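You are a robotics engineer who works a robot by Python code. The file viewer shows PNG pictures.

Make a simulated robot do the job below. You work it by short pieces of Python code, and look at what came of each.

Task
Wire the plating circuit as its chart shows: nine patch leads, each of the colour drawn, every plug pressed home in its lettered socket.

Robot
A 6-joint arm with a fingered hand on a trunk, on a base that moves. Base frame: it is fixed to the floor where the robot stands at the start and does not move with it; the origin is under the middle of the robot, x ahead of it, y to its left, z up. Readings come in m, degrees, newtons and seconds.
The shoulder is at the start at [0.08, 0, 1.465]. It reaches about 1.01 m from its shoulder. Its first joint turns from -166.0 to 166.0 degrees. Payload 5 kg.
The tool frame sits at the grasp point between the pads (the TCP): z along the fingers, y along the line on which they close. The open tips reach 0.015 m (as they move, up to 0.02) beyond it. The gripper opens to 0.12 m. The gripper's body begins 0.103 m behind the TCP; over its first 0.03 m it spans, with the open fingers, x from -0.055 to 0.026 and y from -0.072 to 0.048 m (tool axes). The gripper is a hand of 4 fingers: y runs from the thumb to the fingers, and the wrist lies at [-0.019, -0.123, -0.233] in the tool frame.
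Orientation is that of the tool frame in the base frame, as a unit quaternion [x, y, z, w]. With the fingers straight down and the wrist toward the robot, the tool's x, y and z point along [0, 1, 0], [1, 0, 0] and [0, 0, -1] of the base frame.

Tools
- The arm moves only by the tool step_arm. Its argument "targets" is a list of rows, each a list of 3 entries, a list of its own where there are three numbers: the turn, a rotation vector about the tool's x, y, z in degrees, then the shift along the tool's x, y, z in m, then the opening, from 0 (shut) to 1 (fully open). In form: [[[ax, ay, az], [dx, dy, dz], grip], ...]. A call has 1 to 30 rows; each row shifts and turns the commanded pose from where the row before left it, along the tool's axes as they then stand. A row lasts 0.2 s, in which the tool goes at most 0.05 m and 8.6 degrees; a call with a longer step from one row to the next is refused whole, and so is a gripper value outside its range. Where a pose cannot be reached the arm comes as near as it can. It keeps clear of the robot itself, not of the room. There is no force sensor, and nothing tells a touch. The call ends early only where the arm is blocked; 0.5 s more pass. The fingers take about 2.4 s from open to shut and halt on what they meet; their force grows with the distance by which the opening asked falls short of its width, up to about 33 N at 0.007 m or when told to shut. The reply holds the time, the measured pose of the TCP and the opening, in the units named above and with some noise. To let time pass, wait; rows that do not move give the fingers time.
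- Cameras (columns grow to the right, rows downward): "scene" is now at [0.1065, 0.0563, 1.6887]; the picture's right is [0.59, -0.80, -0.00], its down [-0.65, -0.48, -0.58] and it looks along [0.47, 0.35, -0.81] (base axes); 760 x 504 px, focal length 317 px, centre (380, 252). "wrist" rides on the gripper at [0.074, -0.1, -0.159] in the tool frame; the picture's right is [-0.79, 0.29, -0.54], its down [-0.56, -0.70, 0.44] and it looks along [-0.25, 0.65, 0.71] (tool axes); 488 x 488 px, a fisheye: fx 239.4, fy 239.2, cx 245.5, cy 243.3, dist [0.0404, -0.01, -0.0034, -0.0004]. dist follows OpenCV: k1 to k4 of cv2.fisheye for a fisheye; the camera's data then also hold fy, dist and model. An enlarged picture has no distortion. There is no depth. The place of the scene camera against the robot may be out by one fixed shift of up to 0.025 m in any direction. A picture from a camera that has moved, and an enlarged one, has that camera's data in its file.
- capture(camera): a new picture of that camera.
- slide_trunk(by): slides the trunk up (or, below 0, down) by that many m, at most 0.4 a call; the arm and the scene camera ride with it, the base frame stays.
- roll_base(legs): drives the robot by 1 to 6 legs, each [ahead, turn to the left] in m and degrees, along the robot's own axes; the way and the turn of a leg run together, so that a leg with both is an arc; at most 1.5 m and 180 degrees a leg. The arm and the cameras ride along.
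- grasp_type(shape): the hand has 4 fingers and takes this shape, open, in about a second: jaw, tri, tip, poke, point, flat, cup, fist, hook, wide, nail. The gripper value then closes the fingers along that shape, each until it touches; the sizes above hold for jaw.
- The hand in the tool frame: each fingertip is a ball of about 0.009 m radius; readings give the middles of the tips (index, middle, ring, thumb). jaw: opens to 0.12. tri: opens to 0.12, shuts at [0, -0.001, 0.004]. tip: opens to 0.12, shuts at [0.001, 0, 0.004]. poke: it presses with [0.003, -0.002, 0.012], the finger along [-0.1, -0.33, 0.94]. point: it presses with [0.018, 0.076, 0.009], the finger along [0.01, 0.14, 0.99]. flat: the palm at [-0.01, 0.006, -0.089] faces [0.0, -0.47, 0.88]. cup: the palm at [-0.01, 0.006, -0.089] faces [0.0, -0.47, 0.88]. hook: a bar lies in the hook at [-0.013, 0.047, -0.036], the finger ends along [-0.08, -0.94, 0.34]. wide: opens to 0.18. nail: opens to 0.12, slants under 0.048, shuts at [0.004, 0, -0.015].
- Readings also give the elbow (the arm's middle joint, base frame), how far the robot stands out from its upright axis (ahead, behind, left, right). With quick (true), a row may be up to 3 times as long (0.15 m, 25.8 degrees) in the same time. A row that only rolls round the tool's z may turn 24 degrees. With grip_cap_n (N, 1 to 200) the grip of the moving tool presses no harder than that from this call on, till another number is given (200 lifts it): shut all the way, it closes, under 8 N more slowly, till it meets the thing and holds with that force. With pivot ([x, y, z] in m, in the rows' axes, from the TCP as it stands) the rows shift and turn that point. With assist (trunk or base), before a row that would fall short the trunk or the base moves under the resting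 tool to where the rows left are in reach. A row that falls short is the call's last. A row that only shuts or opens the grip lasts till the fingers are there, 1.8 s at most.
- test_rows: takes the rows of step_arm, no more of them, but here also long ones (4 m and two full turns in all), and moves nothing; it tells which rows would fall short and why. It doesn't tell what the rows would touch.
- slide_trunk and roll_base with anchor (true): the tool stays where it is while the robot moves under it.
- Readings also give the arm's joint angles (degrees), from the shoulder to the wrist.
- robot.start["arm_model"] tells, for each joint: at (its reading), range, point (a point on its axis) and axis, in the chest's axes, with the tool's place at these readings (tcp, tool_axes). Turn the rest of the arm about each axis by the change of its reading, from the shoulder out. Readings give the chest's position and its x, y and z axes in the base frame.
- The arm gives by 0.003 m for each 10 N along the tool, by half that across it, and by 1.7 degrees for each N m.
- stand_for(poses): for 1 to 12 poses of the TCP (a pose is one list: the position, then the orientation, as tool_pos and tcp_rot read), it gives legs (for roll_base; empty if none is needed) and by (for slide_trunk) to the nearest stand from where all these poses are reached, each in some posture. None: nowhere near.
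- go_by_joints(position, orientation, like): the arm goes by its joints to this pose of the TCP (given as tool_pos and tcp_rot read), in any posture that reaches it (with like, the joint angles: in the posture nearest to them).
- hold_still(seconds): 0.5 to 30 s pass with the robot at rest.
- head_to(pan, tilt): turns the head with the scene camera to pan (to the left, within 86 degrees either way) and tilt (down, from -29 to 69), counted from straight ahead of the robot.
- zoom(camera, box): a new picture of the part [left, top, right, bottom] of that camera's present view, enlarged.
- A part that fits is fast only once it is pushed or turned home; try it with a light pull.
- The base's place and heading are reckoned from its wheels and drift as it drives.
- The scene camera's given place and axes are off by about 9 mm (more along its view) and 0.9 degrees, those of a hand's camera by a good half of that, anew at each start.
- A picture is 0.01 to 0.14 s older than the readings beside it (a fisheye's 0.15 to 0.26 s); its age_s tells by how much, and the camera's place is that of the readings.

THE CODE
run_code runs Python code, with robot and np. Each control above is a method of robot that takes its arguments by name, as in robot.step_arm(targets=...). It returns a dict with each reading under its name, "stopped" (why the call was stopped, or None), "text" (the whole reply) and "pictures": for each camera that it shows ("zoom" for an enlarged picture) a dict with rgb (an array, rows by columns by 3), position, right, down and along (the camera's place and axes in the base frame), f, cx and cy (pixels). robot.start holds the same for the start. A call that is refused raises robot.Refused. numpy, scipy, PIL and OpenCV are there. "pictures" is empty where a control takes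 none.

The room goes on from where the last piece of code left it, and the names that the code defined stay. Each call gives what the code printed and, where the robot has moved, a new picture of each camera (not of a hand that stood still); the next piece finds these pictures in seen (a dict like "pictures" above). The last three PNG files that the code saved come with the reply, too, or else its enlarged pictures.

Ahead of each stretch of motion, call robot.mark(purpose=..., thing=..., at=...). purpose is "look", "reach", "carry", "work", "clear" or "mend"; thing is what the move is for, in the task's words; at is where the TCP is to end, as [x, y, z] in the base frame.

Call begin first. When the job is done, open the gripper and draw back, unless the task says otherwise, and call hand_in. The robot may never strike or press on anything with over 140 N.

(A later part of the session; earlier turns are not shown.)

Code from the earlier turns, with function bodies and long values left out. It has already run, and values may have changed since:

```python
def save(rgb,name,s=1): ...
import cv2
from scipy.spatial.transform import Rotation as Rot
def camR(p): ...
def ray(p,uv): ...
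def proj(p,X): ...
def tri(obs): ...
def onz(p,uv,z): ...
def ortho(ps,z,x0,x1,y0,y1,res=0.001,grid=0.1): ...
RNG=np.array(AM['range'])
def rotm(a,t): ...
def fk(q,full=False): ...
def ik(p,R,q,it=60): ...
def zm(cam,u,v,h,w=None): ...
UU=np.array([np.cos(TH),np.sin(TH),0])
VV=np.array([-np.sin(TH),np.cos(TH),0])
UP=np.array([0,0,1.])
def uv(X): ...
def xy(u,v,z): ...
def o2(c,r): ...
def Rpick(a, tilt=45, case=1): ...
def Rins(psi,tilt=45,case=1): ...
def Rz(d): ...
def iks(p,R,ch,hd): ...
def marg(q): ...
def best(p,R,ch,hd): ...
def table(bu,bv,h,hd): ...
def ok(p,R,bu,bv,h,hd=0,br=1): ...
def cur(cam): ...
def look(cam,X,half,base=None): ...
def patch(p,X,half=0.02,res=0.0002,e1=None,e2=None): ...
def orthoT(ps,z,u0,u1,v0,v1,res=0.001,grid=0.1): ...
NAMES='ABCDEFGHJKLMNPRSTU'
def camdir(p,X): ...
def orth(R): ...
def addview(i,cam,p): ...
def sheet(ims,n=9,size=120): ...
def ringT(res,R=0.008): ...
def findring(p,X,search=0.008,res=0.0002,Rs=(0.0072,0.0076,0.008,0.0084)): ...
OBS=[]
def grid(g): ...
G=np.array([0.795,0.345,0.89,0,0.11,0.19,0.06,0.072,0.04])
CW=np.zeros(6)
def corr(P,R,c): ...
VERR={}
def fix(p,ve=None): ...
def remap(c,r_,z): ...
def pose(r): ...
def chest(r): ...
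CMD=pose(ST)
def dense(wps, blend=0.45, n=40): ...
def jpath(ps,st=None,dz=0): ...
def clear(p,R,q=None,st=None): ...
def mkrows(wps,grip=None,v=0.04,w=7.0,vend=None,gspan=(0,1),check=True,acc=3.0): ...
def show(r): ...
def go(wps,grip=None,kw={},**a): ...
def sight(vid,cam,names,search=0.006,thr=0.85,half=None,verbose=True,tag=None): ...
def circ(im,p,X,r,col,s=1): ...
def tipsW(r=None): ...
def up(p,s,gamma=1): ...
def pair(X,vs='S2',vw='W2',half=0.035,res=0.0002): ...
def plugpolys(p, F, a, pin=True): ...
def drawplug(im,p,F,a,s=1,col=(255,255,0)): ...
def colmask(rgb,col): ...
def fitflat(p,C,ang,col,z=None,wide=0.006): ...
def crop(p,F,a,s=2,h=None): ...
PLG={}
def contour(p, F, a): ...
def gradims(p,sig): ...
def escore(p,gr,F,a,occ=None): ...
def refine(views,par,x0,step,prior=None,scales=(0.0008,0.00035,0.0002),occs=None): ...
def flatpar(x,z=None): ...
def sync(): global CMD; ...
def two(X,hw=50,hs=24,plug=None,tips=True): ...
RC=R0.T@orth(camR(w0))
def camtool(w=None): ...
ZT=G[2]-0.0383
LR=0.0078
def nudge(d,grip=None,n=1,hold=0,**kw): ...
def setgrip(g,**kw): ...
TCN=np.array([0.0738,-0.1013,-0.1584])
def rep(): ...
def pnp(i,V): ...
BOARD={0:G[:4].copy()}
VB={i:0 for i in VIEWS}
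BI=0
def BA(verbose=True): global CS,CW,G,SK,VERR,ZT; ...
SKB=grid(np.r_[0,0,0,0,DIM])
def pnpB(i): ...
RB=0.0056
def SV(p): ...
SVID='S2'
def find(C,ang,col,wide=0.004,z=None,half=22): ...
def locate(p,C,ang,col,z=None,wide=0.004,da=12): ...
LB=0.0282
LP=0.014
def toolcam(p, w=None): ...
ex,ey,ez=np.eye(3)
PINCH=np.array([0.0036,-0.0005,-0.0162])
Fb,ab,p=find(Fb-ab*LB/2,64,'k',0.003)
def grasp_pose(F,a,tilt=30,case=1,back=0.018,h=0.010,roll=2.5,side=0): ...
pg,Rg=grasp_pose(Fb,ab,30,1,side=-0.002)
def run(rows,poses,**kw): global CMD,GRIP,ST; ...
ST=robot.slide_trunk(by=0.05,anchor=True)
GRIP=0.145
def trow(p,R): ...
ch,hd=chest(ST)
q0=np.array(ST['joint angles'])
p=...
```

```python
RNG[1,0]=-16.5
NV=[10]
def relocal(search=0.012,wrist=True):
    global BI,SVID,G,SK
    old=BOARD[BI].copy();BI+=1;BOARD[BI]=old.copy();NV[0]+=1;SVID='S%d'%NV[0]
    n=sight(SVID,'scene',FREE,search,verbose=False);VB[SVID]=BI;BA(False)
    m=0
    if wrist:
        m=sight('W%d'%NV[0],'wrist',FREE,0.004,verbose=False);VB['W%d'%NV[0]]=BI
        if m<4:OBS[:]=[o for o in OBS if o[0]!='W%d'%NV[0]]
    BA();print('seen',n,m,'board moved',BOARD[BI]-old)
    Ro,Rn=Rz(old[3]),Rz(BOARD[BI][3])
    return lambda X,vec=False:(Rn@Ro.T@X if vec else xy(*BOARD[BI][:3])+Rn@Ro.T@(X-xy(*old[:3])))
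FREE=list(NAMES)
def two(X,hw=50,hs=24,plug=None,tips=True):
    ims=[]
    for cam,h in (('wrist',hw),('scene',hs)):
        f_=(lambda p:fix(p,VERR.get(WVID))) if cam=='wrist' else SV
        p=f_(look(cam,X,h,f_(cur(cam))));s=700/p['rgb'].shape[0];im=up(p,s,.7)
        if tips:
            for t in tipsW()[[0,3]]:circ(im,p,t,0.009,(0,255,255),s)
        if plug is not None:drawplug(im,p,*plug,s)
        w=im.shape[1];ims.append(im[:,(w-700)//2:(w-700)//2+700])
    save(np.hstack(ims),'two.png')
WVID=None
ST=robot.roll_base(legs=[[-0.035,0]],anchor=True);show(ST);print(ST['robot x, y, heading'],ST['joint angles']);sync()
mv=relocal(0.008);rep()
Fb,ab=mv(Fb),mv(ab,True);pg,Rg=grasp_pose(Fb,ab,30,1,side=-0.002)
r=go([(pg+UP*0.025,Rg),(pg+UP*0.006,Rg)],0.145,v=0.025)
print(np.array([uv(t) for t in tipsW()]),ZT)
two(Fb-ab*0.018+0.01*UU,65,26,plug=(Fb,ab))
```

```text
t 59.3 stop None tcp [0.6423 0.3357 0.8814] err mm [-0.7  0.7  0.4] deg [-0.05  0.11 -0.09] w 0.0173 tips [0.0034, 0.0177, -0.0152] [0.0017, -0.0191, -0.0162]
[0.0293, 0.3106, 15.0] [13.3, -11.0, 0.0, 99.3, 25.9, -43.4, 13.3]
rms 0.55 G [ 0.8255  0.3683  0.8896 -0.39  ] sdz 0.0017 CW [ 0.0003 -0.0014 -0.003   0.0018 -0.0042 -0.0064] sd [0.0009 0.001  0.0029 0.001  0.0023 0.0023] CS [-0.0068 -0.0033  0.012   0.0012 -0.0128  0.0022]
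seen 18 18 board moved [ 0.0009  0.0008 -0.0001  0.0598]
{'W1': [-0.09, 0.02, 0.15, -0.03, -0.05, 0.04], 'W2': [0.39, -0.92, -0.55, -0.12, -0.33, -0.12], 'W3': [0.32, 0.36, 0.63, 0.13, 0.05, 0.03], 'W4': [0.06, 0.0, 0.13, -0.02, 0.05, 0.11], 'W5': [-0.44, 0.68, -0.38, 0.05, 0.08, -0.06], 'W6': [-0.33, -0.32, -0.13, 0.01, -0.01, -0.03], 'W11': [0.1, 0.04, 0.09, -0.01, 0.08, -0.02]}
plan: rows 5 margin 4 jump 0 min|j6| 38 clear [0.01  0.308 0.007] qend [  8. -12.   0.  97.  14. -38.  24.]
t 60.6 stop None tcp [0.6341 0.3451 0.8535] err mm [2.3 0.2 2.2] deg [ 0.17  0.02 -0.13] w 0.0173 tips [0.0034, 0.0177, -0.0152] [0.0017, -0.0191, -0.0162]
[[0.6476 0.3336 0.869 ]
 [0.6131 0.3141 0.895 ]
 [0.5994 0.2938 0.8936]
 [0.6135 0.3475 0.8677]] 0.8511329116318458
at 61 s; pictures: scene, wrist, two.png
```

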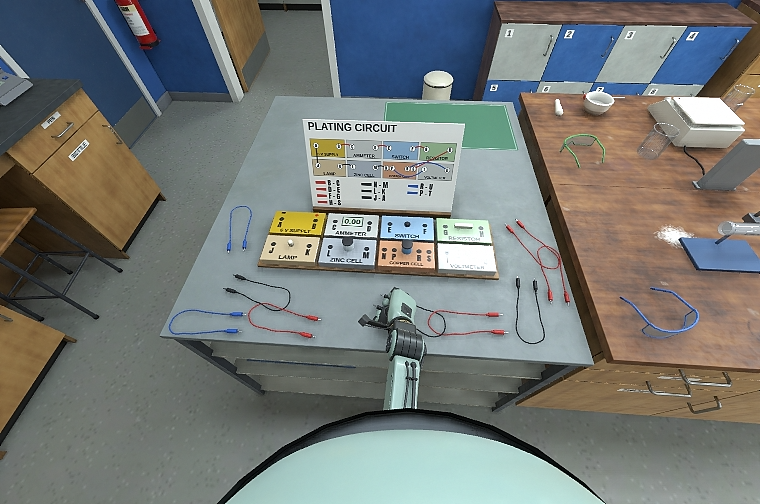

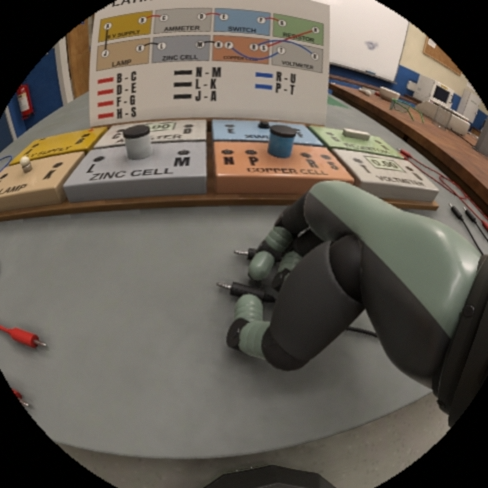

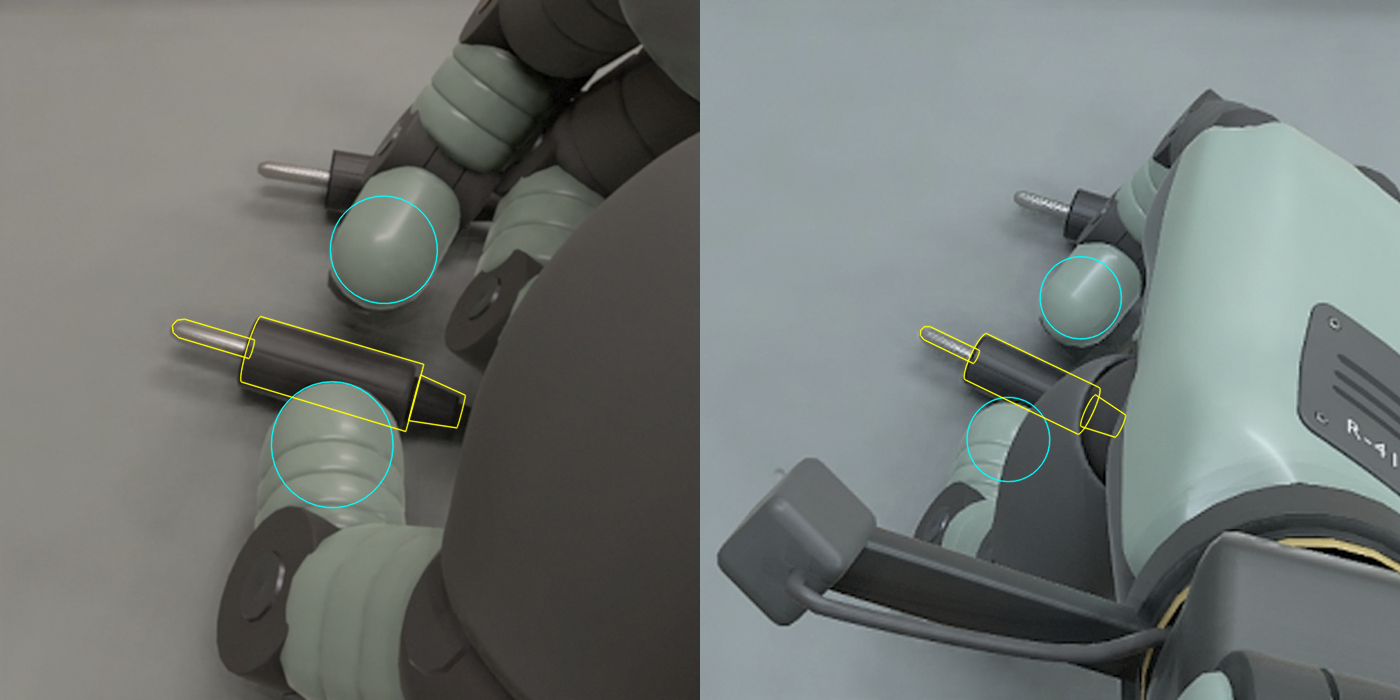

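```python
sync();pg,Rg=grasp_pose(Fb,ab,30,1,side=-0.002,roll=1.2)
r=go([(pg-UP*0.001,Rg)],v=0.02,check=False);print(np.array([uv(t) for t in tipsW()[[0,3]]]))
r=setgrip(0,grip_cap_n=5);print(np.array([uv(t) for t in tipsW()[[0,3]]]))
two(Fb-ab*0.018+0.01*UU,50,22,plug=(Fb,ab))
```

```text
plan: rows 3 margin 4 jump 0 min|j6| 39 clear [ 0.002  0.317 -0.   ] qend [  8. -12.   0.  96.  15. -39.  22.]
t 61.5 stop None tcp [0.6308 0.3444 0.8455] err mm [-0.7 -0.6  1.2] deg [-0.4  -0.07  0.23] w 0.0177 tips [0.0034, 0.0177, -0.0152] [0.0033, -0.0202, -0.0172]
[[0.6445 0.3328 0.8608]
 [0.6097 0.348  0.8616]]
t 62.8 stop None tcp [0.6306 0.3444 0.845 ] err mm [-0.9 -0.6  0.7] deg [-0.4  -0.07  0.23] w 0.0072 tips [0.0051, 0.0107, -0.0149] [0.0043, -0.0151, -0.0171]
[[0.6387 0.3373 0.8607]
 [0.6145 0.3467 0.8616]]
at 63 s; pictures: scene, wrist, two.png
```

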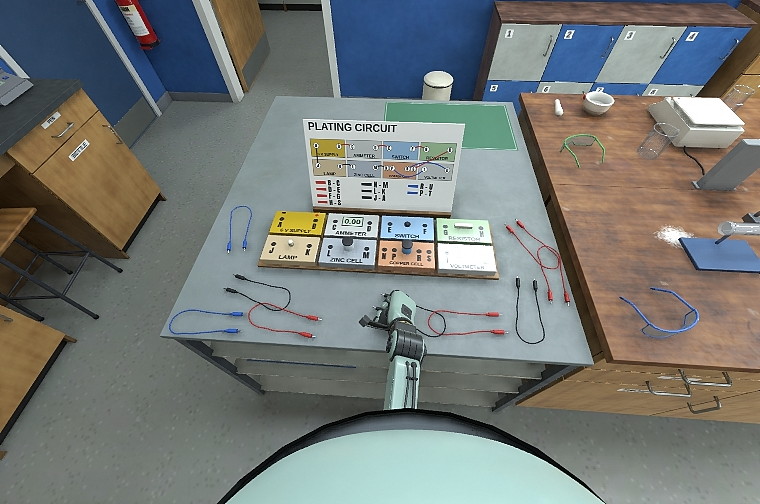

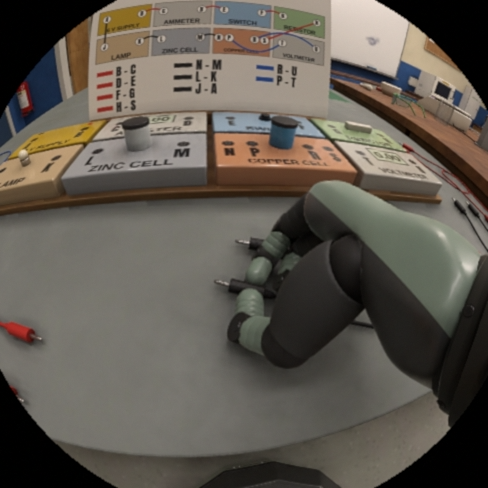

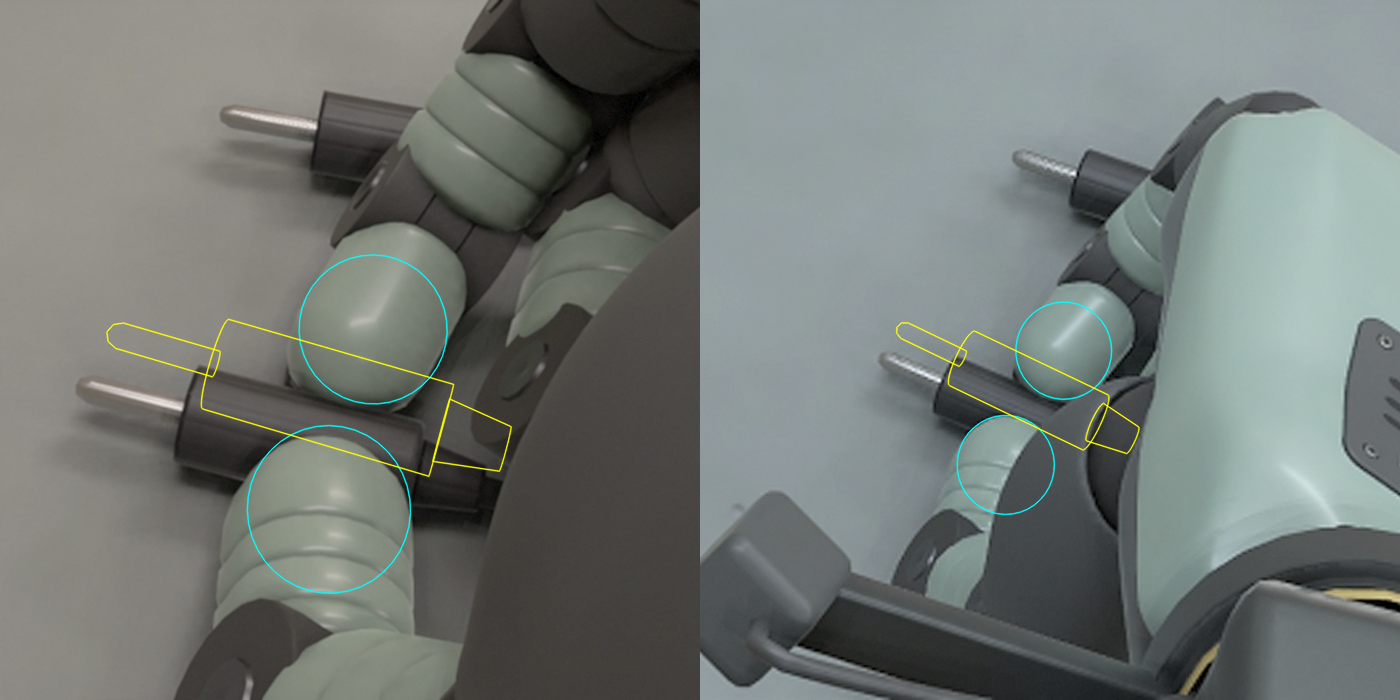

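```python
robot.mark(purpose='carry',thing='black lead, first plug',at=(CMD[0]+UP*0.04).tolist())
r=nudge([0,0,0.04],n=5,hold=1)
two(tipsW()[[0,3]].mean(0))
```

```text
t 64.2 stop None tcp [0.6297 0.3447 0.8809] err mm [-1.7 -0.3 -3.4] deg [-0.34 -0.18  0.32] w 0.0056 tips [0.0059, 0.0107, -0.0145] [0.0026, -0.0143, -0.0155]
at 64 s; pictures: scene, wrist, two.png
```

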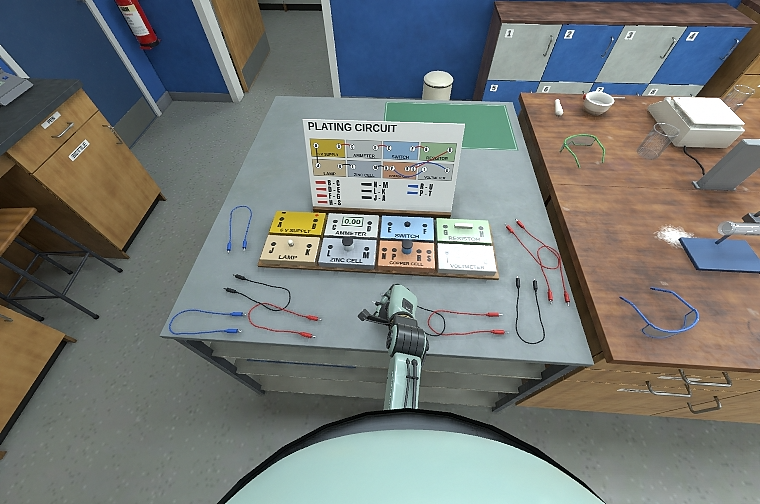

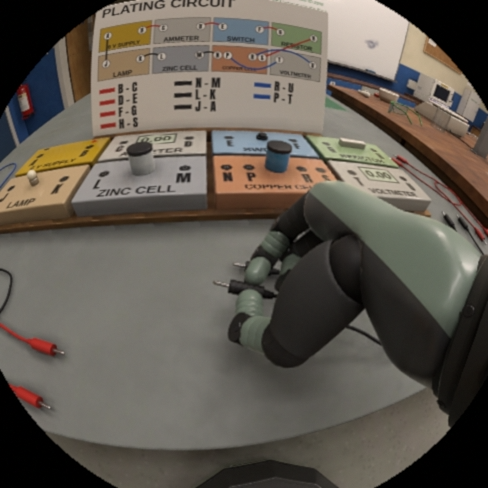

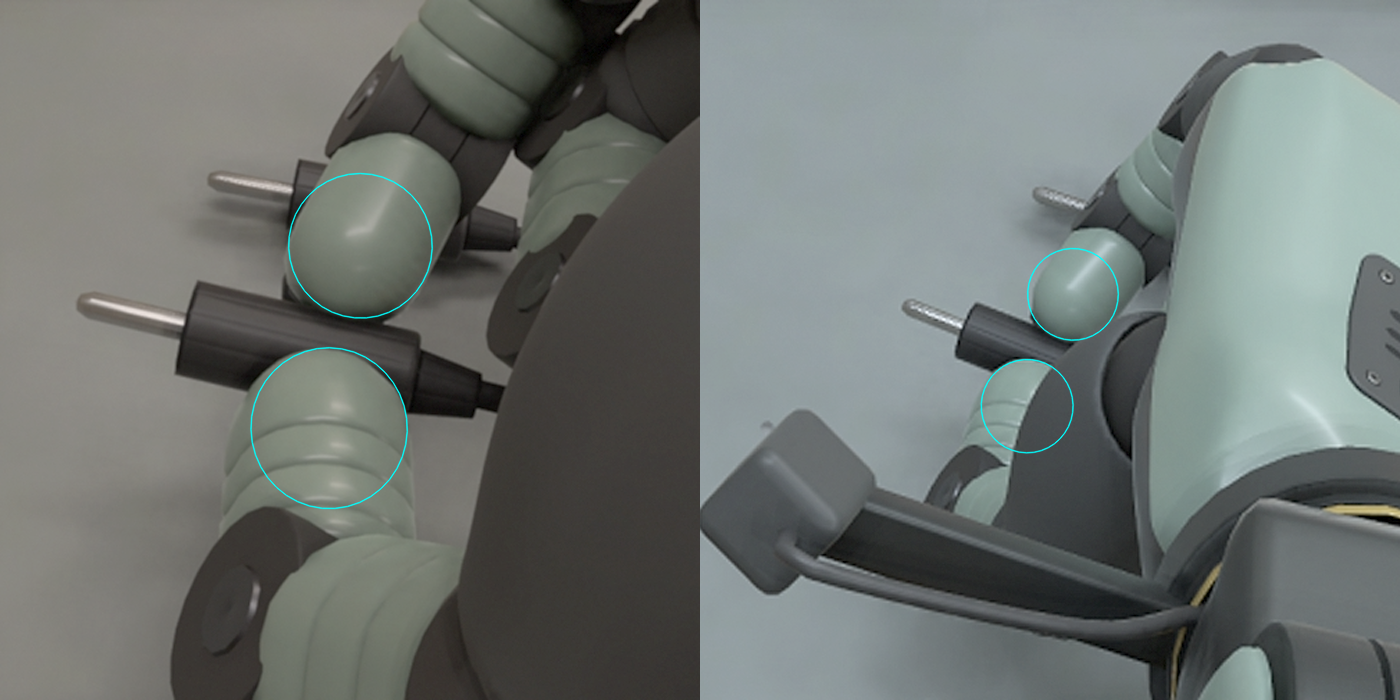

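```python
def inhand(F0,a0,use_scene=True,pw=1.0,col=None,show_=True,ysig=0.0012):
    # F0,a0: guess in the tool frame. Returns the fit in the tool frame (tied to the wrist camera).
    w0=cur('wrist');pt,Rt=w0['position']-orth(camR(w0))@RC.T@TCN,orth(camR(w0))@RC.T
    Xw=pt+Rt@(F0-a0*0.008)
    views=[toolcam(fix(look('wrist',Xw,42,fix(w0))),w0)]
    if use_scene:
        q=SV(look('scene',Xw,21,SV(cur('scene'))))
        e=VERR.get(WVID) if WVID else None
        if e is not None:
            # carry the scene view into the frame of the wrist camera as the board pictures place it
            Pa,Ra=corr(w0['position'],orth(camR(w0)),CW+e);Pb,Rb=corr(w0['position'],orth(camR(w0)),CW);D=Rb@Ra.T
            q['position']=Pb+D@(q['position']-Pa)
            for k in('right','down','along'):q[k]=D@q[k]
        views.append(toolcam(q,w0))
    e1=np.array([0,1.,0])-a0[1]*a0;e1/=np.linalg.norm(e1);e2=np.cross(a0,e1)
    def par(x):
        a=a0+e1*np.radians(x[3])+e2*np.radians(x[4]);a/=np.linalg.norm(a)
        return F0-a0*0.018+(a0*x[0]+e1*x[1]+e2*x[2])/1000+a*0.018,a
    T=np.array(ST['fingertips']);mid=(T[0]+T[3])/2
    def prior(x):
        F,a=par(x);c=F+a*((mid-F)@a)-mid
        return pw*0.15*((c[1]/ysig)**2+((np.linalg.norm(c)-0.004)/0.003)**2+(np.degrees(a[1])/5)**2)
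    gs=[gradims(p,max(0.8,0.0009*p['f']/((F0-p['position'])@p['along']))) for p in views[:1]]
    cand=sorted([(-escore(views[0],gs[0],*par([i,0,j,0,k])),[i,0,j,0,k]) for i in range(-6,7,1) for j in range(-6,7,1) for k in range(-12,13,3)])[:3]
    x,s=max([refine(views,par,c[1],[1,1,1,2,2],prior) for c in cand],key=lambda t:t[1]);F,a=par(x)
    c=F+a*((mid-F)@a)-mid
    print('in hand F',(F*1000).round(1),'a',a.round(3),'tilt %.1f yaw %.1f'%(np.degrees(np.arctan2(a[0],a[2])),np.degrees(a[1])),'tip',((F+a*LP)*1000).round(1),'grip back %.1f'%(1000*((F-mid)@a)),'off',(c*1000).round(1),'score %.1f'%s)
    if show_:save(sheet([crop(p,F,a) for p in views],2,600),'ih.png')
    return F,a
a0=np.array([np.cos(np.radians(30)),0,np.sin(np.radians(30))]);F0=np.array([0.0043,-0.002,-0.015])+a0*0.02+np.array([-a0[2],0,a0[0]])*0.004
FH,AH=inhand(F0,a0,False)
def bp(du,dv,dz): return xy(*G[:3])+Rz(G[3])@(du*UU+dv*VV)+dz*UP
OBST={'zinc':(0,0.095,0.018,0.03),'cu':(0,-0.095,0.018,0.03),'lamp':(0,0.285,0.009,0.027),'btn':(0.11,-0.095,0.010,0.012)}
ims=[]
for k,(du,dv,rr,hh) in OBST.items():
    for cam,f_ in (('wrist',fix),('scene',SV)):
        p=f_(look(cam,bp(du,dv,hh/2),30 if cam=='wrist' else 14,f_(cur(cam))));im=up(p,1,.8);t=np.linspace(0,2*np.pi,40)
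        for z in (0,hh):cv2.polylines(im,[np.round((proj(p,bp(du,dv,z)+rr*np.stack([np.cos(t),np.sin(t),0*t],1))-.5)*16).astype(np.int32)],False,(255,255,0),1,cv2.LINE_AA,4)
        c=proj(p,bp(du,dv,hh/2));ims.append(cv2.getRectSubPix(im,(480,480),(float(c[0]),float(c[1]))))
save(sheet(ims,4,340),'a.png')
```

```text
in hand F [17.9 -4.3 -1.1] a [ 0.877 -0.099  0.471] tilt 61.8 yaw -5.7 tip [30.2 -5.6  5.5] grip back 18.7 off [-2.8 -0.6  5.1] score 27.8
at 64 s; pictures: ih.png, a.png
```

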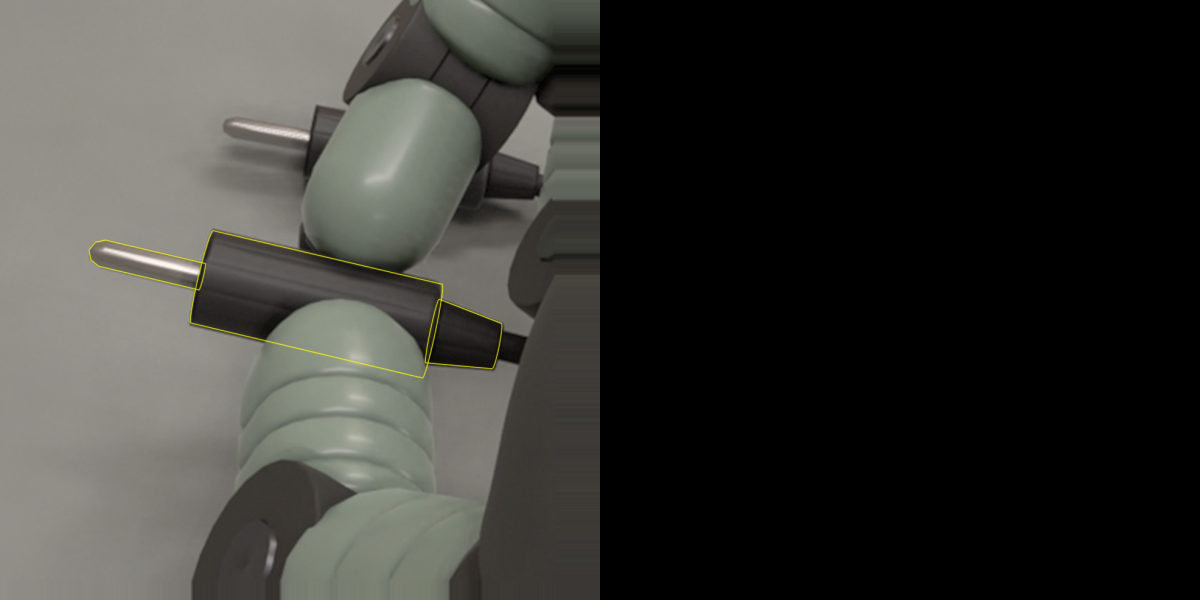

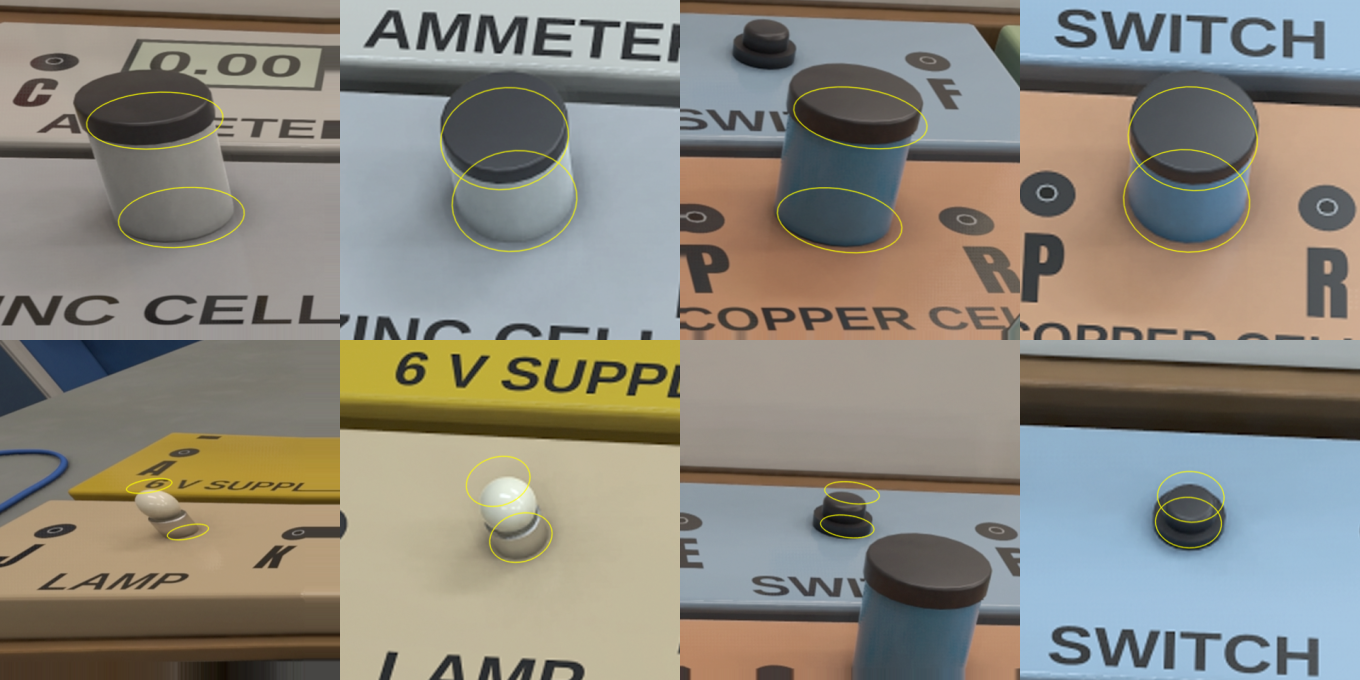

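```python
def caps(a,b,ra,rb,n=4): return [list(np.array(a)+(np.array(b)-np.array(a))*t)+[ra+(rb-ra)*t] for t in np.linspace(0,1,n)]
HS=np.array([[0.005,0.012,-0.015,.009],[0.003,-0.0145,-0.016,.009]]+caps([0.005,0.022,-0.017],[0.004,0.032,-0.019],.009,.0105,2)+caps([0.005,0.039,-0.03],[0.006,0.046,-0.042],.010,.012,2)+caps([0.007,0.042,-0.056],[0.008,0.03,-0.09],.012,.016,3)
 +caps([0.003,-0.028,-0.02],[0.003,-0.044,-0.024],.010,.0125,2)+caps([0.003,-0.048,-0.04],[0.003,-0.054,-0.066],.012,.014,3)+caps([0.004,-0.045,-0.08],[0.005,-0.028,-0.11],.019,.021,3)
 +caps([-0.012,-0.003,-0.056],[-0.012,0.003,-0.0365],.009,.011,2)+caps([-0.013,0.015,-0.038],[-0.014,0.028,-0.04],.010,.012,2)+caps([-0.033,-0.008,-0.066],[-0.033,-0.001,-0.0465],.009,.011,2)+caps([-0.034,0.012,-0.047],[-0.036,0.024,-0.048],.010,.012,2)
 +caps([-0.037,0.028,-0.066],[-0.043,0.03,-0.095],.012,.016,3)+caps([-0.04,0.01,-0.115],[-0.036,-0.04,-0.135],.02,.023,3)+caps([0.007,0.012,-0.108],[0.002,-0.045,-0.135],.02,.025,4)
 +[[-0.019,-0.06,-0.15,.042],[0.077,-0.108,-0.167,.02]]+caps([0.06,-0.105,-0.172],[0.02,-0.095,-0.185],.012,.014,3)+[[-0.019,-0.09,-0.19,.048],[-0.019,-0.123,-0.233,.06]])
OBST={'zinc':(0.002,0.095,0.018,0.035),'cu':(0.002,-0.095,0.018,0.035),'lamp':(0.002,0.285,0.008,0.024),'btn':(0.11,-0.095,0.011,0.011),'res1':(0.115,-0.265,0.009,0.012),'res2':(0.115,-0.285,0.009,0.012),'res3':(0.115,-0.305,0.009,0.012)}
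FILLED=[]
def obst(p,R,filled=None,skip=None):
    filled=FILLED if filled is None else filled
    C=(HS[:,:3]@R.T+p-xy(*G[:3]))@Rz(G[3]);u=C@UU;v=C@VV;z=C[:,2];out={}
    O=dict(OBST);O.update({k:(SKB[k]@UU,SKB[k]@VV,0.006,0.040) for k in filled if k!=skip})
    for k,(du,dv,rr,hh) in O.items():out[k]=(np.hypot(np.maximum(0,np.hypot(u-du,v-dv)-rr),np.maximum(0,z-hh))-HS[:,3]).min()
    return out
def Rin(psi,aH):
    h=np.cos(np.radians(psi))*VV-np.sin(np.radians(psi))*UU
    ht=-ez+aH*aH[2];ht/=np.linalg.norm(ht)
    return np.stack([-UP,h,np.cross(-UP,h)],1)@np.stack([aH,ht,np.cross(aH,ht)],1).T
def seat(k,psi,FH,AH,lift=0):
    R=Rin(psi,AH);return SK[k]+UP*lift-R@FH,R
def scan(k,FH,AH,filled=None,psis=range(-30,166,15),st=None,dz=0):
    out=[]
    for ps in psis:
        p,R=seat(k,ps,FH,AH);ch,hd=chest(st or ST);s=iks(p,R,ch+dz*UP,hd);o=obst(p,R,filled,k);n=min(o,key=o.get);c=clear(p,R)
        out.append('%d:[%s %.0f, brd %.0f, ch %.0f, m %s]'%(ps,n,o[n]*1000,c[0]*1000,min(c[1],.099)*1000,'%.0f j6 %.0f'%(marg(s[1]),s[1][5]) if s else '-'))
    print(k,filled,' '.join(out))
scan('N',FH,AH,[]);scan('M',FH,AH,['N']);scan('M',FH,AH,[]);scan('N',FH,AH,['M'])
```

```text
N [] -30:[zinc 4, brd -4, ch 95, m -] -15:[zinc 5, brd -4, ch 99, m -] 0:[zinc 9, brd 7, ch 99, m -] 15:[zinc 9, brd 7, ch 99, m 43 j6 -55] 30:[zinc 13, brd 7, ch 99, m 33 j6 -38] 45:[zinc 23, brd 7, ch 99, m 27 j6 -19] 60:[cu 26, brd 7, ch 99, m 25 j6 -10] 75:[cu 15, brd 7, ch 99, m 26 j6 -28] 90:[cu 5, brd 7, ch 99, m 14 j6 -47] 105:[cu -2, brd 7, ch 99, m 4 j6 -65] 120:[cu -13, brd 7, ch 99, m -] 135:[cu -13, brd -4, ch 99, m -] 150:[cu -10, brd -4, ch 99, m -] 165:[cu -8, brd -4, ch 47, m -]
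M ['N'] -30:[zinc -9, brd -4, ch 94, m -] -15:[zinc -3, brd -4, ch 99, m -] 0:[zinc 8, brd 7, ch 99, m -] 15:[zinc -2, brd 7, ch 99, m 31 j6 -59] 30:[zinc -7, brd 7, ch 99, m 37 j6 -44] 45:[zinc -12, brd 7, ch 99, m 30 j6 -25] 60:[zinc -12, brd 7, ch 99, m 26 j6 -9] 75:[zinc -12, brd 7, ch 99, m 27 j6 -21] 90:[zinc -1, brd 7, ch 99, m 17 j6 -41] 105:[N -4, brd 7, ch 99, m 7 j6 -59] 120:[N -12, brd 7, ch 99, m -7 j6 -73] 135:[N -12, brd -4, ch 99, m -] 150:[N -4, brd -4, ch 99, m -] 165:[N 5, brd -4, ch 47, m -]
M [] -30:[zinc -9, brd -4, ch 94, m -] -15:[zinc -3, brd -4, ch 99, m -] 0:[zinc 8, brd 7, ch 99, m -] 15:[zinc -2, brd 7, ch 99, m 31 j6 -59] 30:[zinc -7, brd 7, ch 99, m 37 j6 -44] 45:[zinc -12, brd 7, ch 99, m 30 j6 -25] 60:[zinc -12, brd 7, ch 99, m 26 j6 -9] 75:[zinc -12, brd 7, ch 99, m 27 j6 -21] 90:[zinc -1, brd 7, ch 99, m 17 j6 -41] 105:[zinc 6, brd 7, ch 99, m 7 j6 -59] 120:[zinc 14, brd 7, ch 99, m -7 j6 -73] 135:[cu 21, brd -4, ch 99, m -] 150:[cu 13, brd -4, ch 99, m -] 165:[cu 10, brd -4, ch 47, m -]
N ['M'] -30:[M -4, brd -4, ch 95, m -] -15:[M 5, brd -4, ch 99, m -] 0:[zinc 9, brd 7, ch 99, m -] 15:[M 5, brd 7, ch 99, m 43 j6 -55] 30:[M -5, brd 7, ch 99, m 33 j6 -38] 45:[M -12, brd 7, ch 99, m 27 j6 -19] 60:[M -12, brd 7, ch 99, m 25 j6 -10] 75:[M -3, brd 7, ch 99, m 26 j6 -28] 90:[cu 5, brd 7, ch 99, m 14 j6 -47] 105:[cu -2, brd 7, ch 99, m 4 j6 -65] 120:[cu -13, brd 7, ch 99, m -] 135:[cu -13, brd -4, ch 99, m -] 150:[cu -10, brd -4, ch 99, m -] 165:[cu -8, brd -4, ch 47, m -]
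at 64 s; pictures: none, as the robot has not moved
```

```python
def chk(poses,skip=None):
    m={}
    for p,R in poses:
        for k,v in obst(p,R,None,skip).items():m[k]=min(m.get(k,9),v)
    k=min(m,key=m.get);print('nearest obstacle',k,round(m[k]*1000));return m[k]
def go(wps,grip=None,kw={},skip=None,ob=-0.002,**a):
    rows,poses=mkrows(wps,grip,**a)
    if chk(poses,skip)<ob and a.get('check',True):raise Exception('obstacle')
    return run(rows,poses,**kw)
def wview(names=None,search=0.004):
    global WVID
    NV[0]+=1;WVID='W%d'%NV[0];VB[WVID]=BI;n=sight(WVID,'wrist',names or FREE,search,verbose=False)
    if n<3:OBS[:]=[o for o in OBS if o[0]!=WVID];WVID=None;print('few sockets',n);return
    BA(False);e=VERR[WVID];print(WVID,n,''.join(o[1] for o in OBS if o[0]==WVID),(e[:3]*1000).round(2),np.degrees(e[3:]).round(2),'CW',CW,'G',G[:4])
sync();PSI=20;ph,Rh=seat('N',PSI,FH,AH,0.024)
robot.mark(purpose='carry',thing='black lead, plug for socket N',at=ph.tolist())
r=go([(ph+UP*0.035,Rh),(ph,Rh)],v=0.035,w=6)
wview();FH,AH=inhand(FH,AH,True)
```

```text
plan: rows 20 margin 4 jump 3 min|j6| 44 clear [0.031 0.127 0.034] qend [-18.  21.   0.  58. -75. -51.  22.]
nearest obstacle zinc 32
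t 68.6 stop None tcp [0.8328 0.3357 0.9306] err mm [ 2.1 -1.4  1.4] deg [-0.29  0.11  0.11] w 0.0056 tips [0.0059, 0.0107, -0.0145] [0.0037, -0.0148, -0.0158]
W12 8 DEFLNSTU [-0.04  0.23 -0.26] [ 0.01  0.01 -0.05] CW [-0.0001 -0.0012 -0.0037  0.0018 -0.0036 -0.006 ] G [ 0.8252  0.3685  0.8899 -0.4417]
in hand F [21.6 -3.9 -7.4] a [ 0.999 -0.001  0.051] tilt 87.1 yaw -0.0 tip [35.6 -3.9 -6.7] grip back 17.2 off [-0.3 -1.9  6.9] score 46.3
at 69 s; pictures: scene, wrist, ih.png
```

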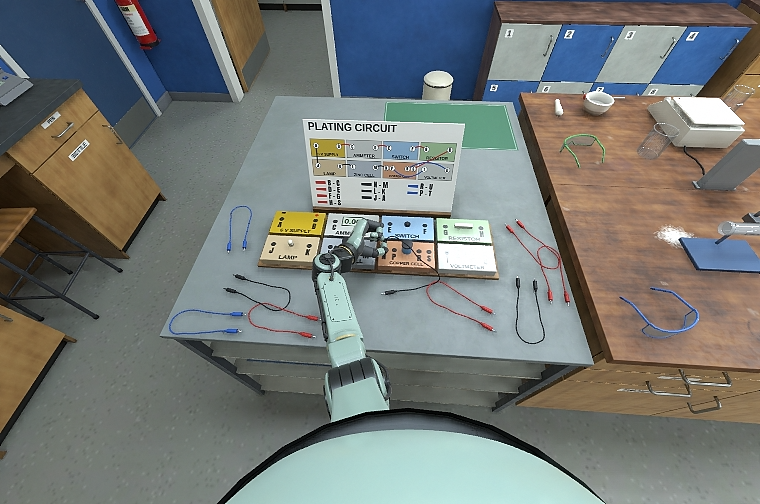

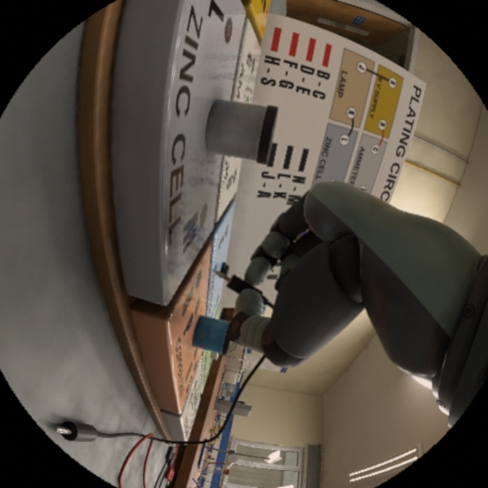

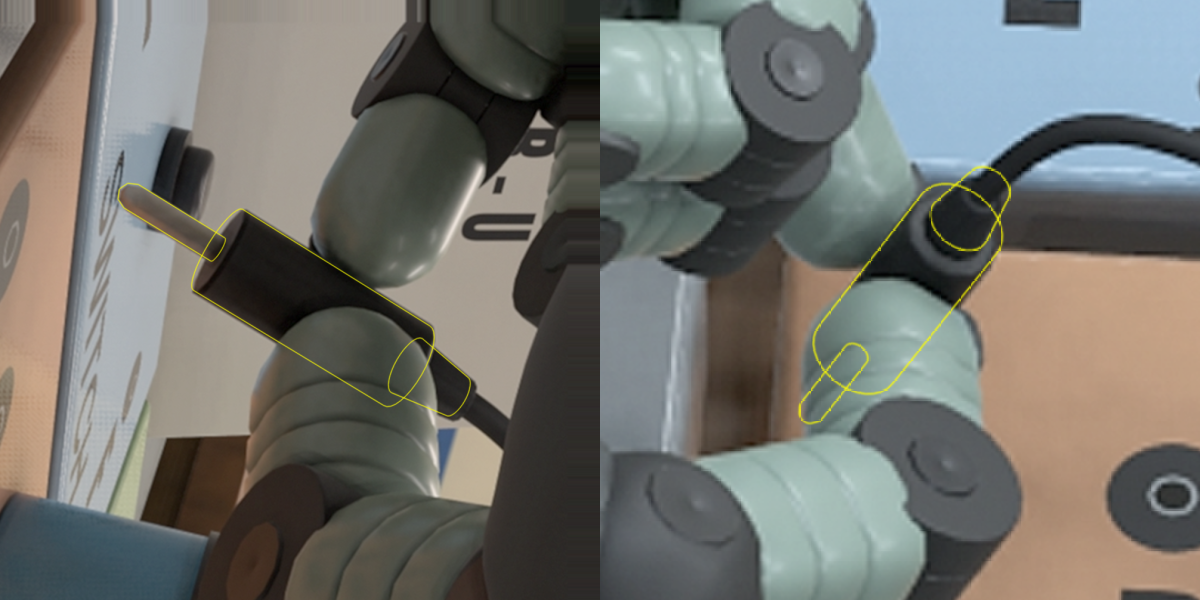

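```python
def wcam(p): return fix(p,VERR.get(WVID))
def t2w(F,a):
    # tool frame (tied to the wrist camera) -> base frame, through the board-based camera pose
    w0=cur('wrist');e=VERR.get(WVID,np.zeros(6)) if WVID else np.zeros(6)
    Rt=orth(camR(w0))@RC.T;pt=w0['position']-Rt@TCN
    Pa,Ra=corr(w0['position'],orth(camR(w0)),CW+e);Pb,Rb=corr(w0['position'],orth(camR(w0)),CW);D=Ra@Rb.T
    return Pa+D@(pt+Rt@F-Pb),D@Rt@a
Fw,aw=t2w(FH,AH);print(uv(Fw+aw*LP-SK['N'])*1000,uv(aw))
ps=SV(look('scene',Fw-aw*0.02,10,SV(cur('scene'))));pw=wcam(look('wrist',Fw-aw*0.008,36,wcam(cur('wrist'))))
i1=up(ps,1.5,.55);i2=i1.copy();drawplug(i2,ps,Fw,aw,1.5);save(np.hstack([i1[:,220:920],i2[:,220:920]]),'a.png')
i1=up(pw,1.5,.5);i2=i1.copy();drawplug(i2,pw,Fw,aw,1.5);circ(i2,pw,SK['N'],0.001,(0,255,0),1.5);save(np.hstack([i1,i2]),'b.png')
q=SV(look('scene',xy(0.72,0.2,0.87),62,SV(cur('scene'))));save(up(q,1.5),'c.png')
```

```text
[-0.3767 12.6401 12.9737] [-0.0376  0.4349 -0.8997]
at 69 s; pictures: a.png, b.png, c.png
```

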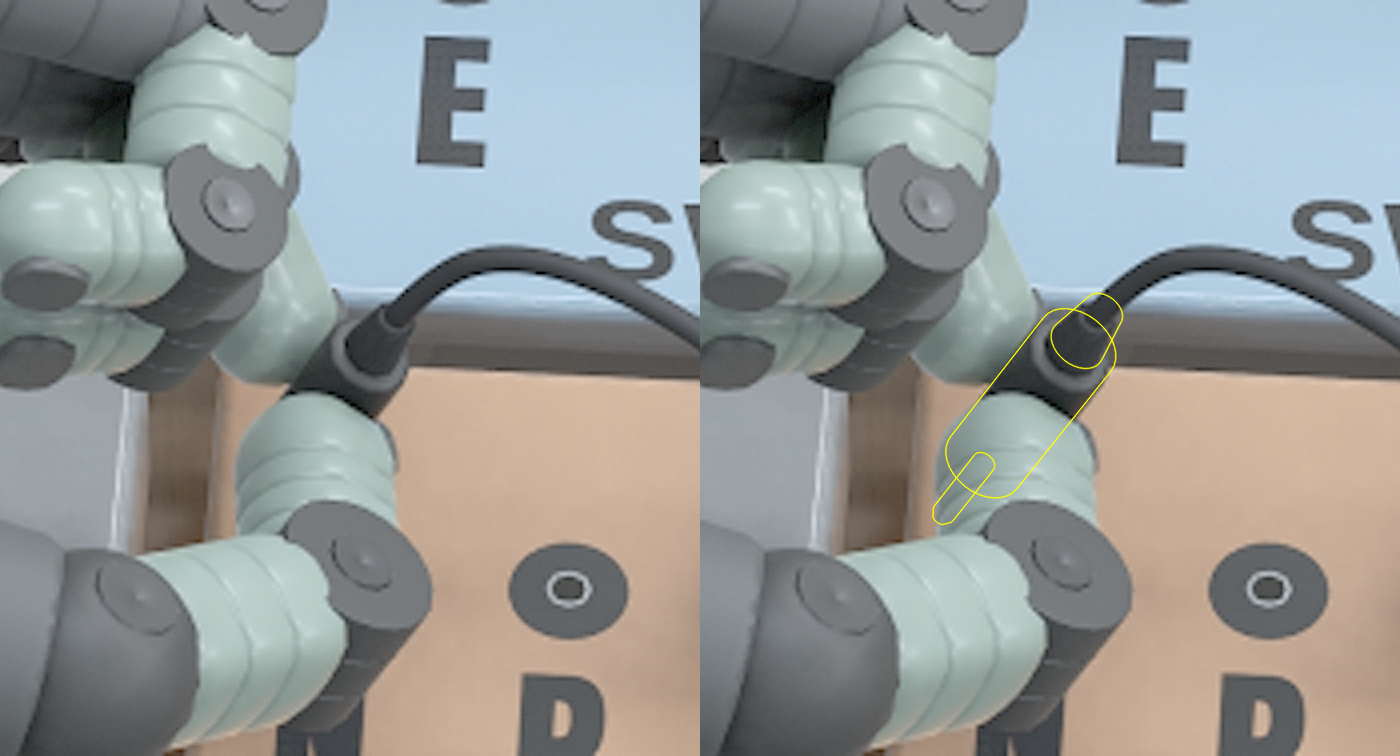

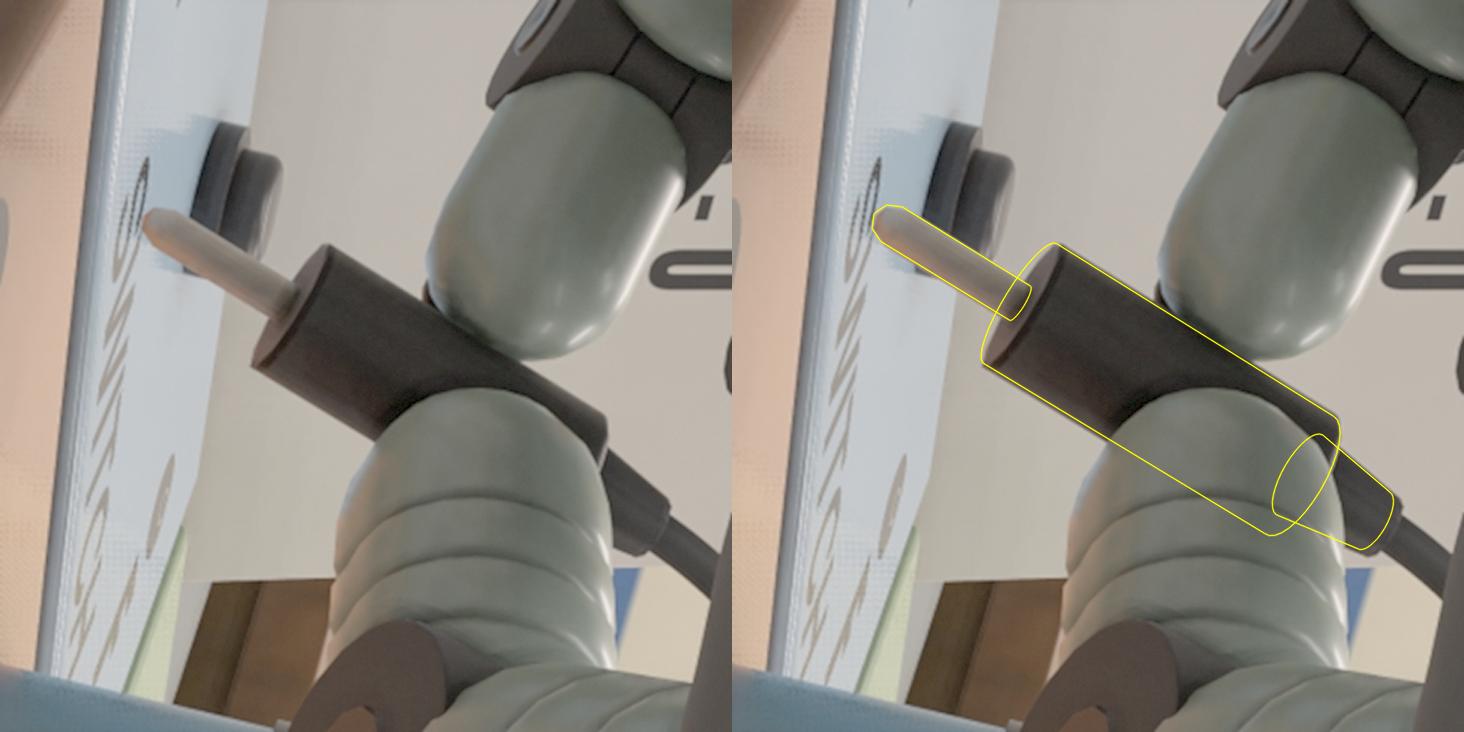

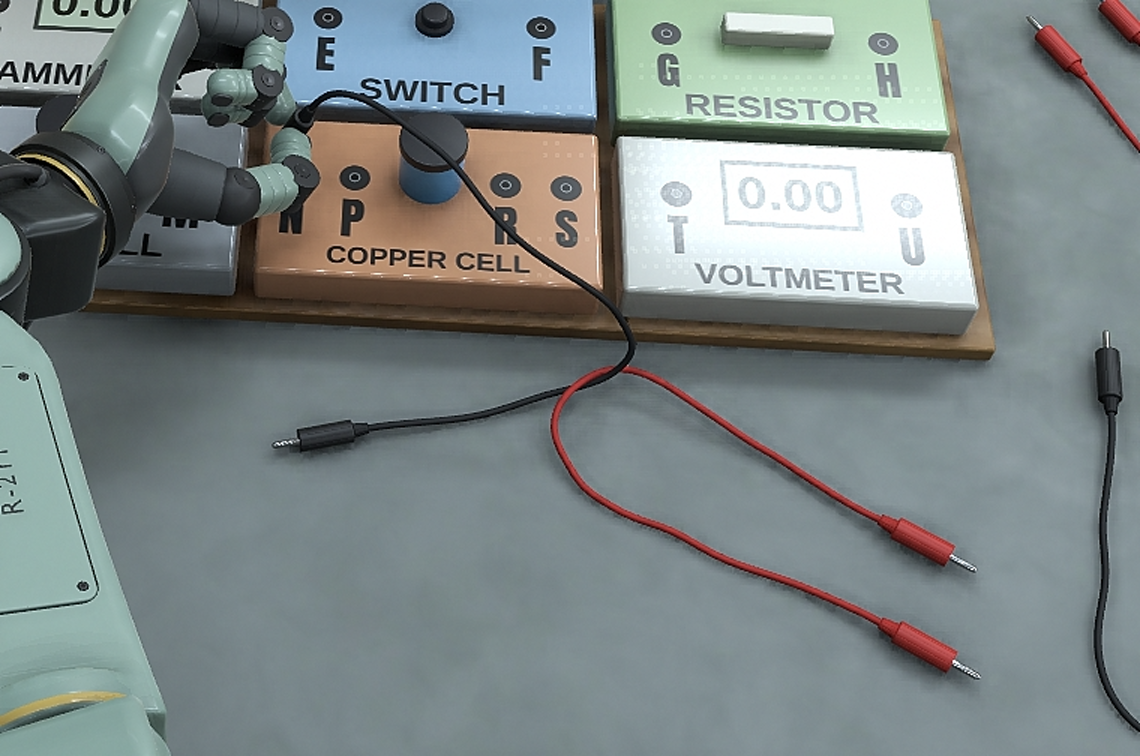

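```python
def contour(p,F,a):
    c=p['position']-F;n=np.cross(a,c);n/=np.linalg.norm(n);m=np.cross(n,a);P=[];N=[];Wt=[]
    if m@c<0:m=-m
    ca=a@c/np.linalg.norm(c)
    for sg in (1,-1):
        for s in np.linspace(-LB+.002,-.0015,12):P.append(F+a*s+sg*n*RB);N.append(sg*n);Wt.append(1)
        s0=0.002+max(0,-ca)/max(np.sqrt(1-ca*ca),.2)*(RB-0.0008)
        for s in np.linspace(min(s0,LP-0.003),LP-0.002,7):P.append(F+a*s+sg*n*0.00165);N.append(sg*n);Wt.append(1)
        for s in np.linspace(.35,.9,3):P.append(F-a*(LB+LR*s)+sg*n*(0.0038-0.0011*s));N.append(sg*n);Wt.append(1)
    for t in np.radians([-70,-55,-40,40,55,70]):
        e=m*np.cos(t)*(-1 if ca>0 else 1)+n*np.sin(t);P.append(F+e*(RB-0.0001));N.append(a*np.sqrt(1-ca*ca)+e*abs(ca));Wt.append(1.2)
        e=m*np.cos(t)*(1 if ca>0 else -1)+n*np.sin(t);P.append(F-a*(LB-0.0003)+e*(RB-0.0003));N.append(-a*np.sqrt(1-ca*ca)+e*abs(ca));Wt.append(.8)
    for t in np.radians([-55,55]):
        e=m*np.cos(t)*(1 if ca>0 else -1)+n*np.sin(t);P.append(F-a*(LB+LR)+e*0.0027);N.append(-a*np.sqrt(1-ca*ca)+e*abs(ca));Wt.append(1.2)
    P.append(F+a*(LP-0.0016)+0.0016*(a-ca*c/np.linalg.norm(c))/np.sqrt(1-ca*ca));N.append(a);Wt.append(3)
    return np.array(P),np.array(N),np.array(Wt)
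def handmask(p):
    # mint-green finger pixels, slightly grown
    f=cv2.GaussianBlur(p['rgb'].astype(np.float32),(0,0),1)+1;m=(f[...,1]/f[...,0]>1.07)&(f[...,1]/f[...,2]>1.02)&(f[...,1]>60)
    return cv2.erode(m.astype(np.float32),np.ones((7,7),np.uint8))
def fit2(pw,ps,F0,a0,dr=6,verbose=True):
    d=F0-pw['position'];d/=np.linalg.norm(d);n=np.cross(a0,d);n/=np.linalg.norm(n);m=np.cross(d,n);k=np.cross(n,a0);D0=np.linalg.norm(F0-pw['position'])
    def par(x):
        a=a0+n*np.radians(x[3])+k*np.radians(x[4]);a/=np.linalg.norm(a);return F0+(m*x[0]+n*x[1]+d*x[2])/1000,a
    occ=[handmask(pw)*0,handmask(ps)];res=[]
    for dd in np.linspace(-dr,dr,5):
        for t in (-5,5):res.append(refine([pw,ps],par,[0,0,dd,0,t],[.5,.5,1,1,2],None,(0.0005,0.00025),occ))
    res.sort(key=lambda t:-t[1])
    if verbose:
        for x,s in res[:5]:print('  ',x.round(1),round(s,2),(uv(par(x)[0]+par(x)[1]*LP)*1000).round(1))
    return par(res[0][0])
Fw,aw=fit2(pw,ps,Fw,aw)
def pairpic(pw,ps,F,a,mark=None,name='ih.png'):
    ims=[]
    for p in (pw,ps):
        s=2;im=up(p,s,.55);drawplug(im,p,F,a,s)
        if mark is not None:circ(im,p,mark,0.0006,(0,255,0),s)
        c=proj(p,F-a*0.008)*s;h=int(p['f']*s*0.034/((F-p['position'])@p['along']));ims.append(cv2.getRectSubPix(im,(2*h,2*h),(float(c[0]),float(c[1]))))
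    save(sheet(ims,2,650),name)
pairpic(pw,ps,Fw,aw,SK['N']);print(uv(Fw+aw*LP-SK['N'])*1000,uv(aw))
def w2t(Fw,aw):
    o,_=t2w(np.zeros(3),ex);M=np.stack([t2w(np.zeros(3),e)[1] for e in np.eye(3)],1);return M.T@(Fw-o),M.T@aw
def desc(F,a):
    T=np.array(ST['fingertips']);mid=(T[0]+T[3])/2;c=F+a*((mid-F)@a)-mid
    print('in hand F',(F*1000).round(1),'tilt %.1f yaw %.1f'%(np.degrees(np.arctan2(a[0],a[2])),np.degrees(a[1])),'tip',((F+a*LP)*1000).round(1),'grip back %.1f'%(1000*((F-mid)@a)),'off',(c*1000).round(1))
FH,AH=w2t(Fw,aw);desc(FH,AH)
```

```text
[-0.5  0.  -2.7 -0.3 -1.8] 57.33 [822.1 360.  903.8]
   [-0.6  0.1 -3.8 -0.2 -3.3] 57.25 [821.  360.8 904.1]
   [-0.6  0.1 -3.8 -0.2 -3.3] 57.13 [821.1 360.8 904. ]
   [-0.6  0.1 -3.8 -0.2 -3.4] 57.13 [821.  360.8 904.1]
   [-0.3  0.  -0.5 -0.2  2.2] 56.73 [824.6 358.  903.1]
[-2.8397 14.5363 13.838 ] [-0.0582  0.4557 -0.8882]
in hand F [21.9 -5.5 -9.7] tilt 88.8 yaw -0.7 tip [35.9 -5.6 -9.4] grip back 17.3 off [-0.2 -3.2  5. ]
at 69 s; pictures: ih.png
```

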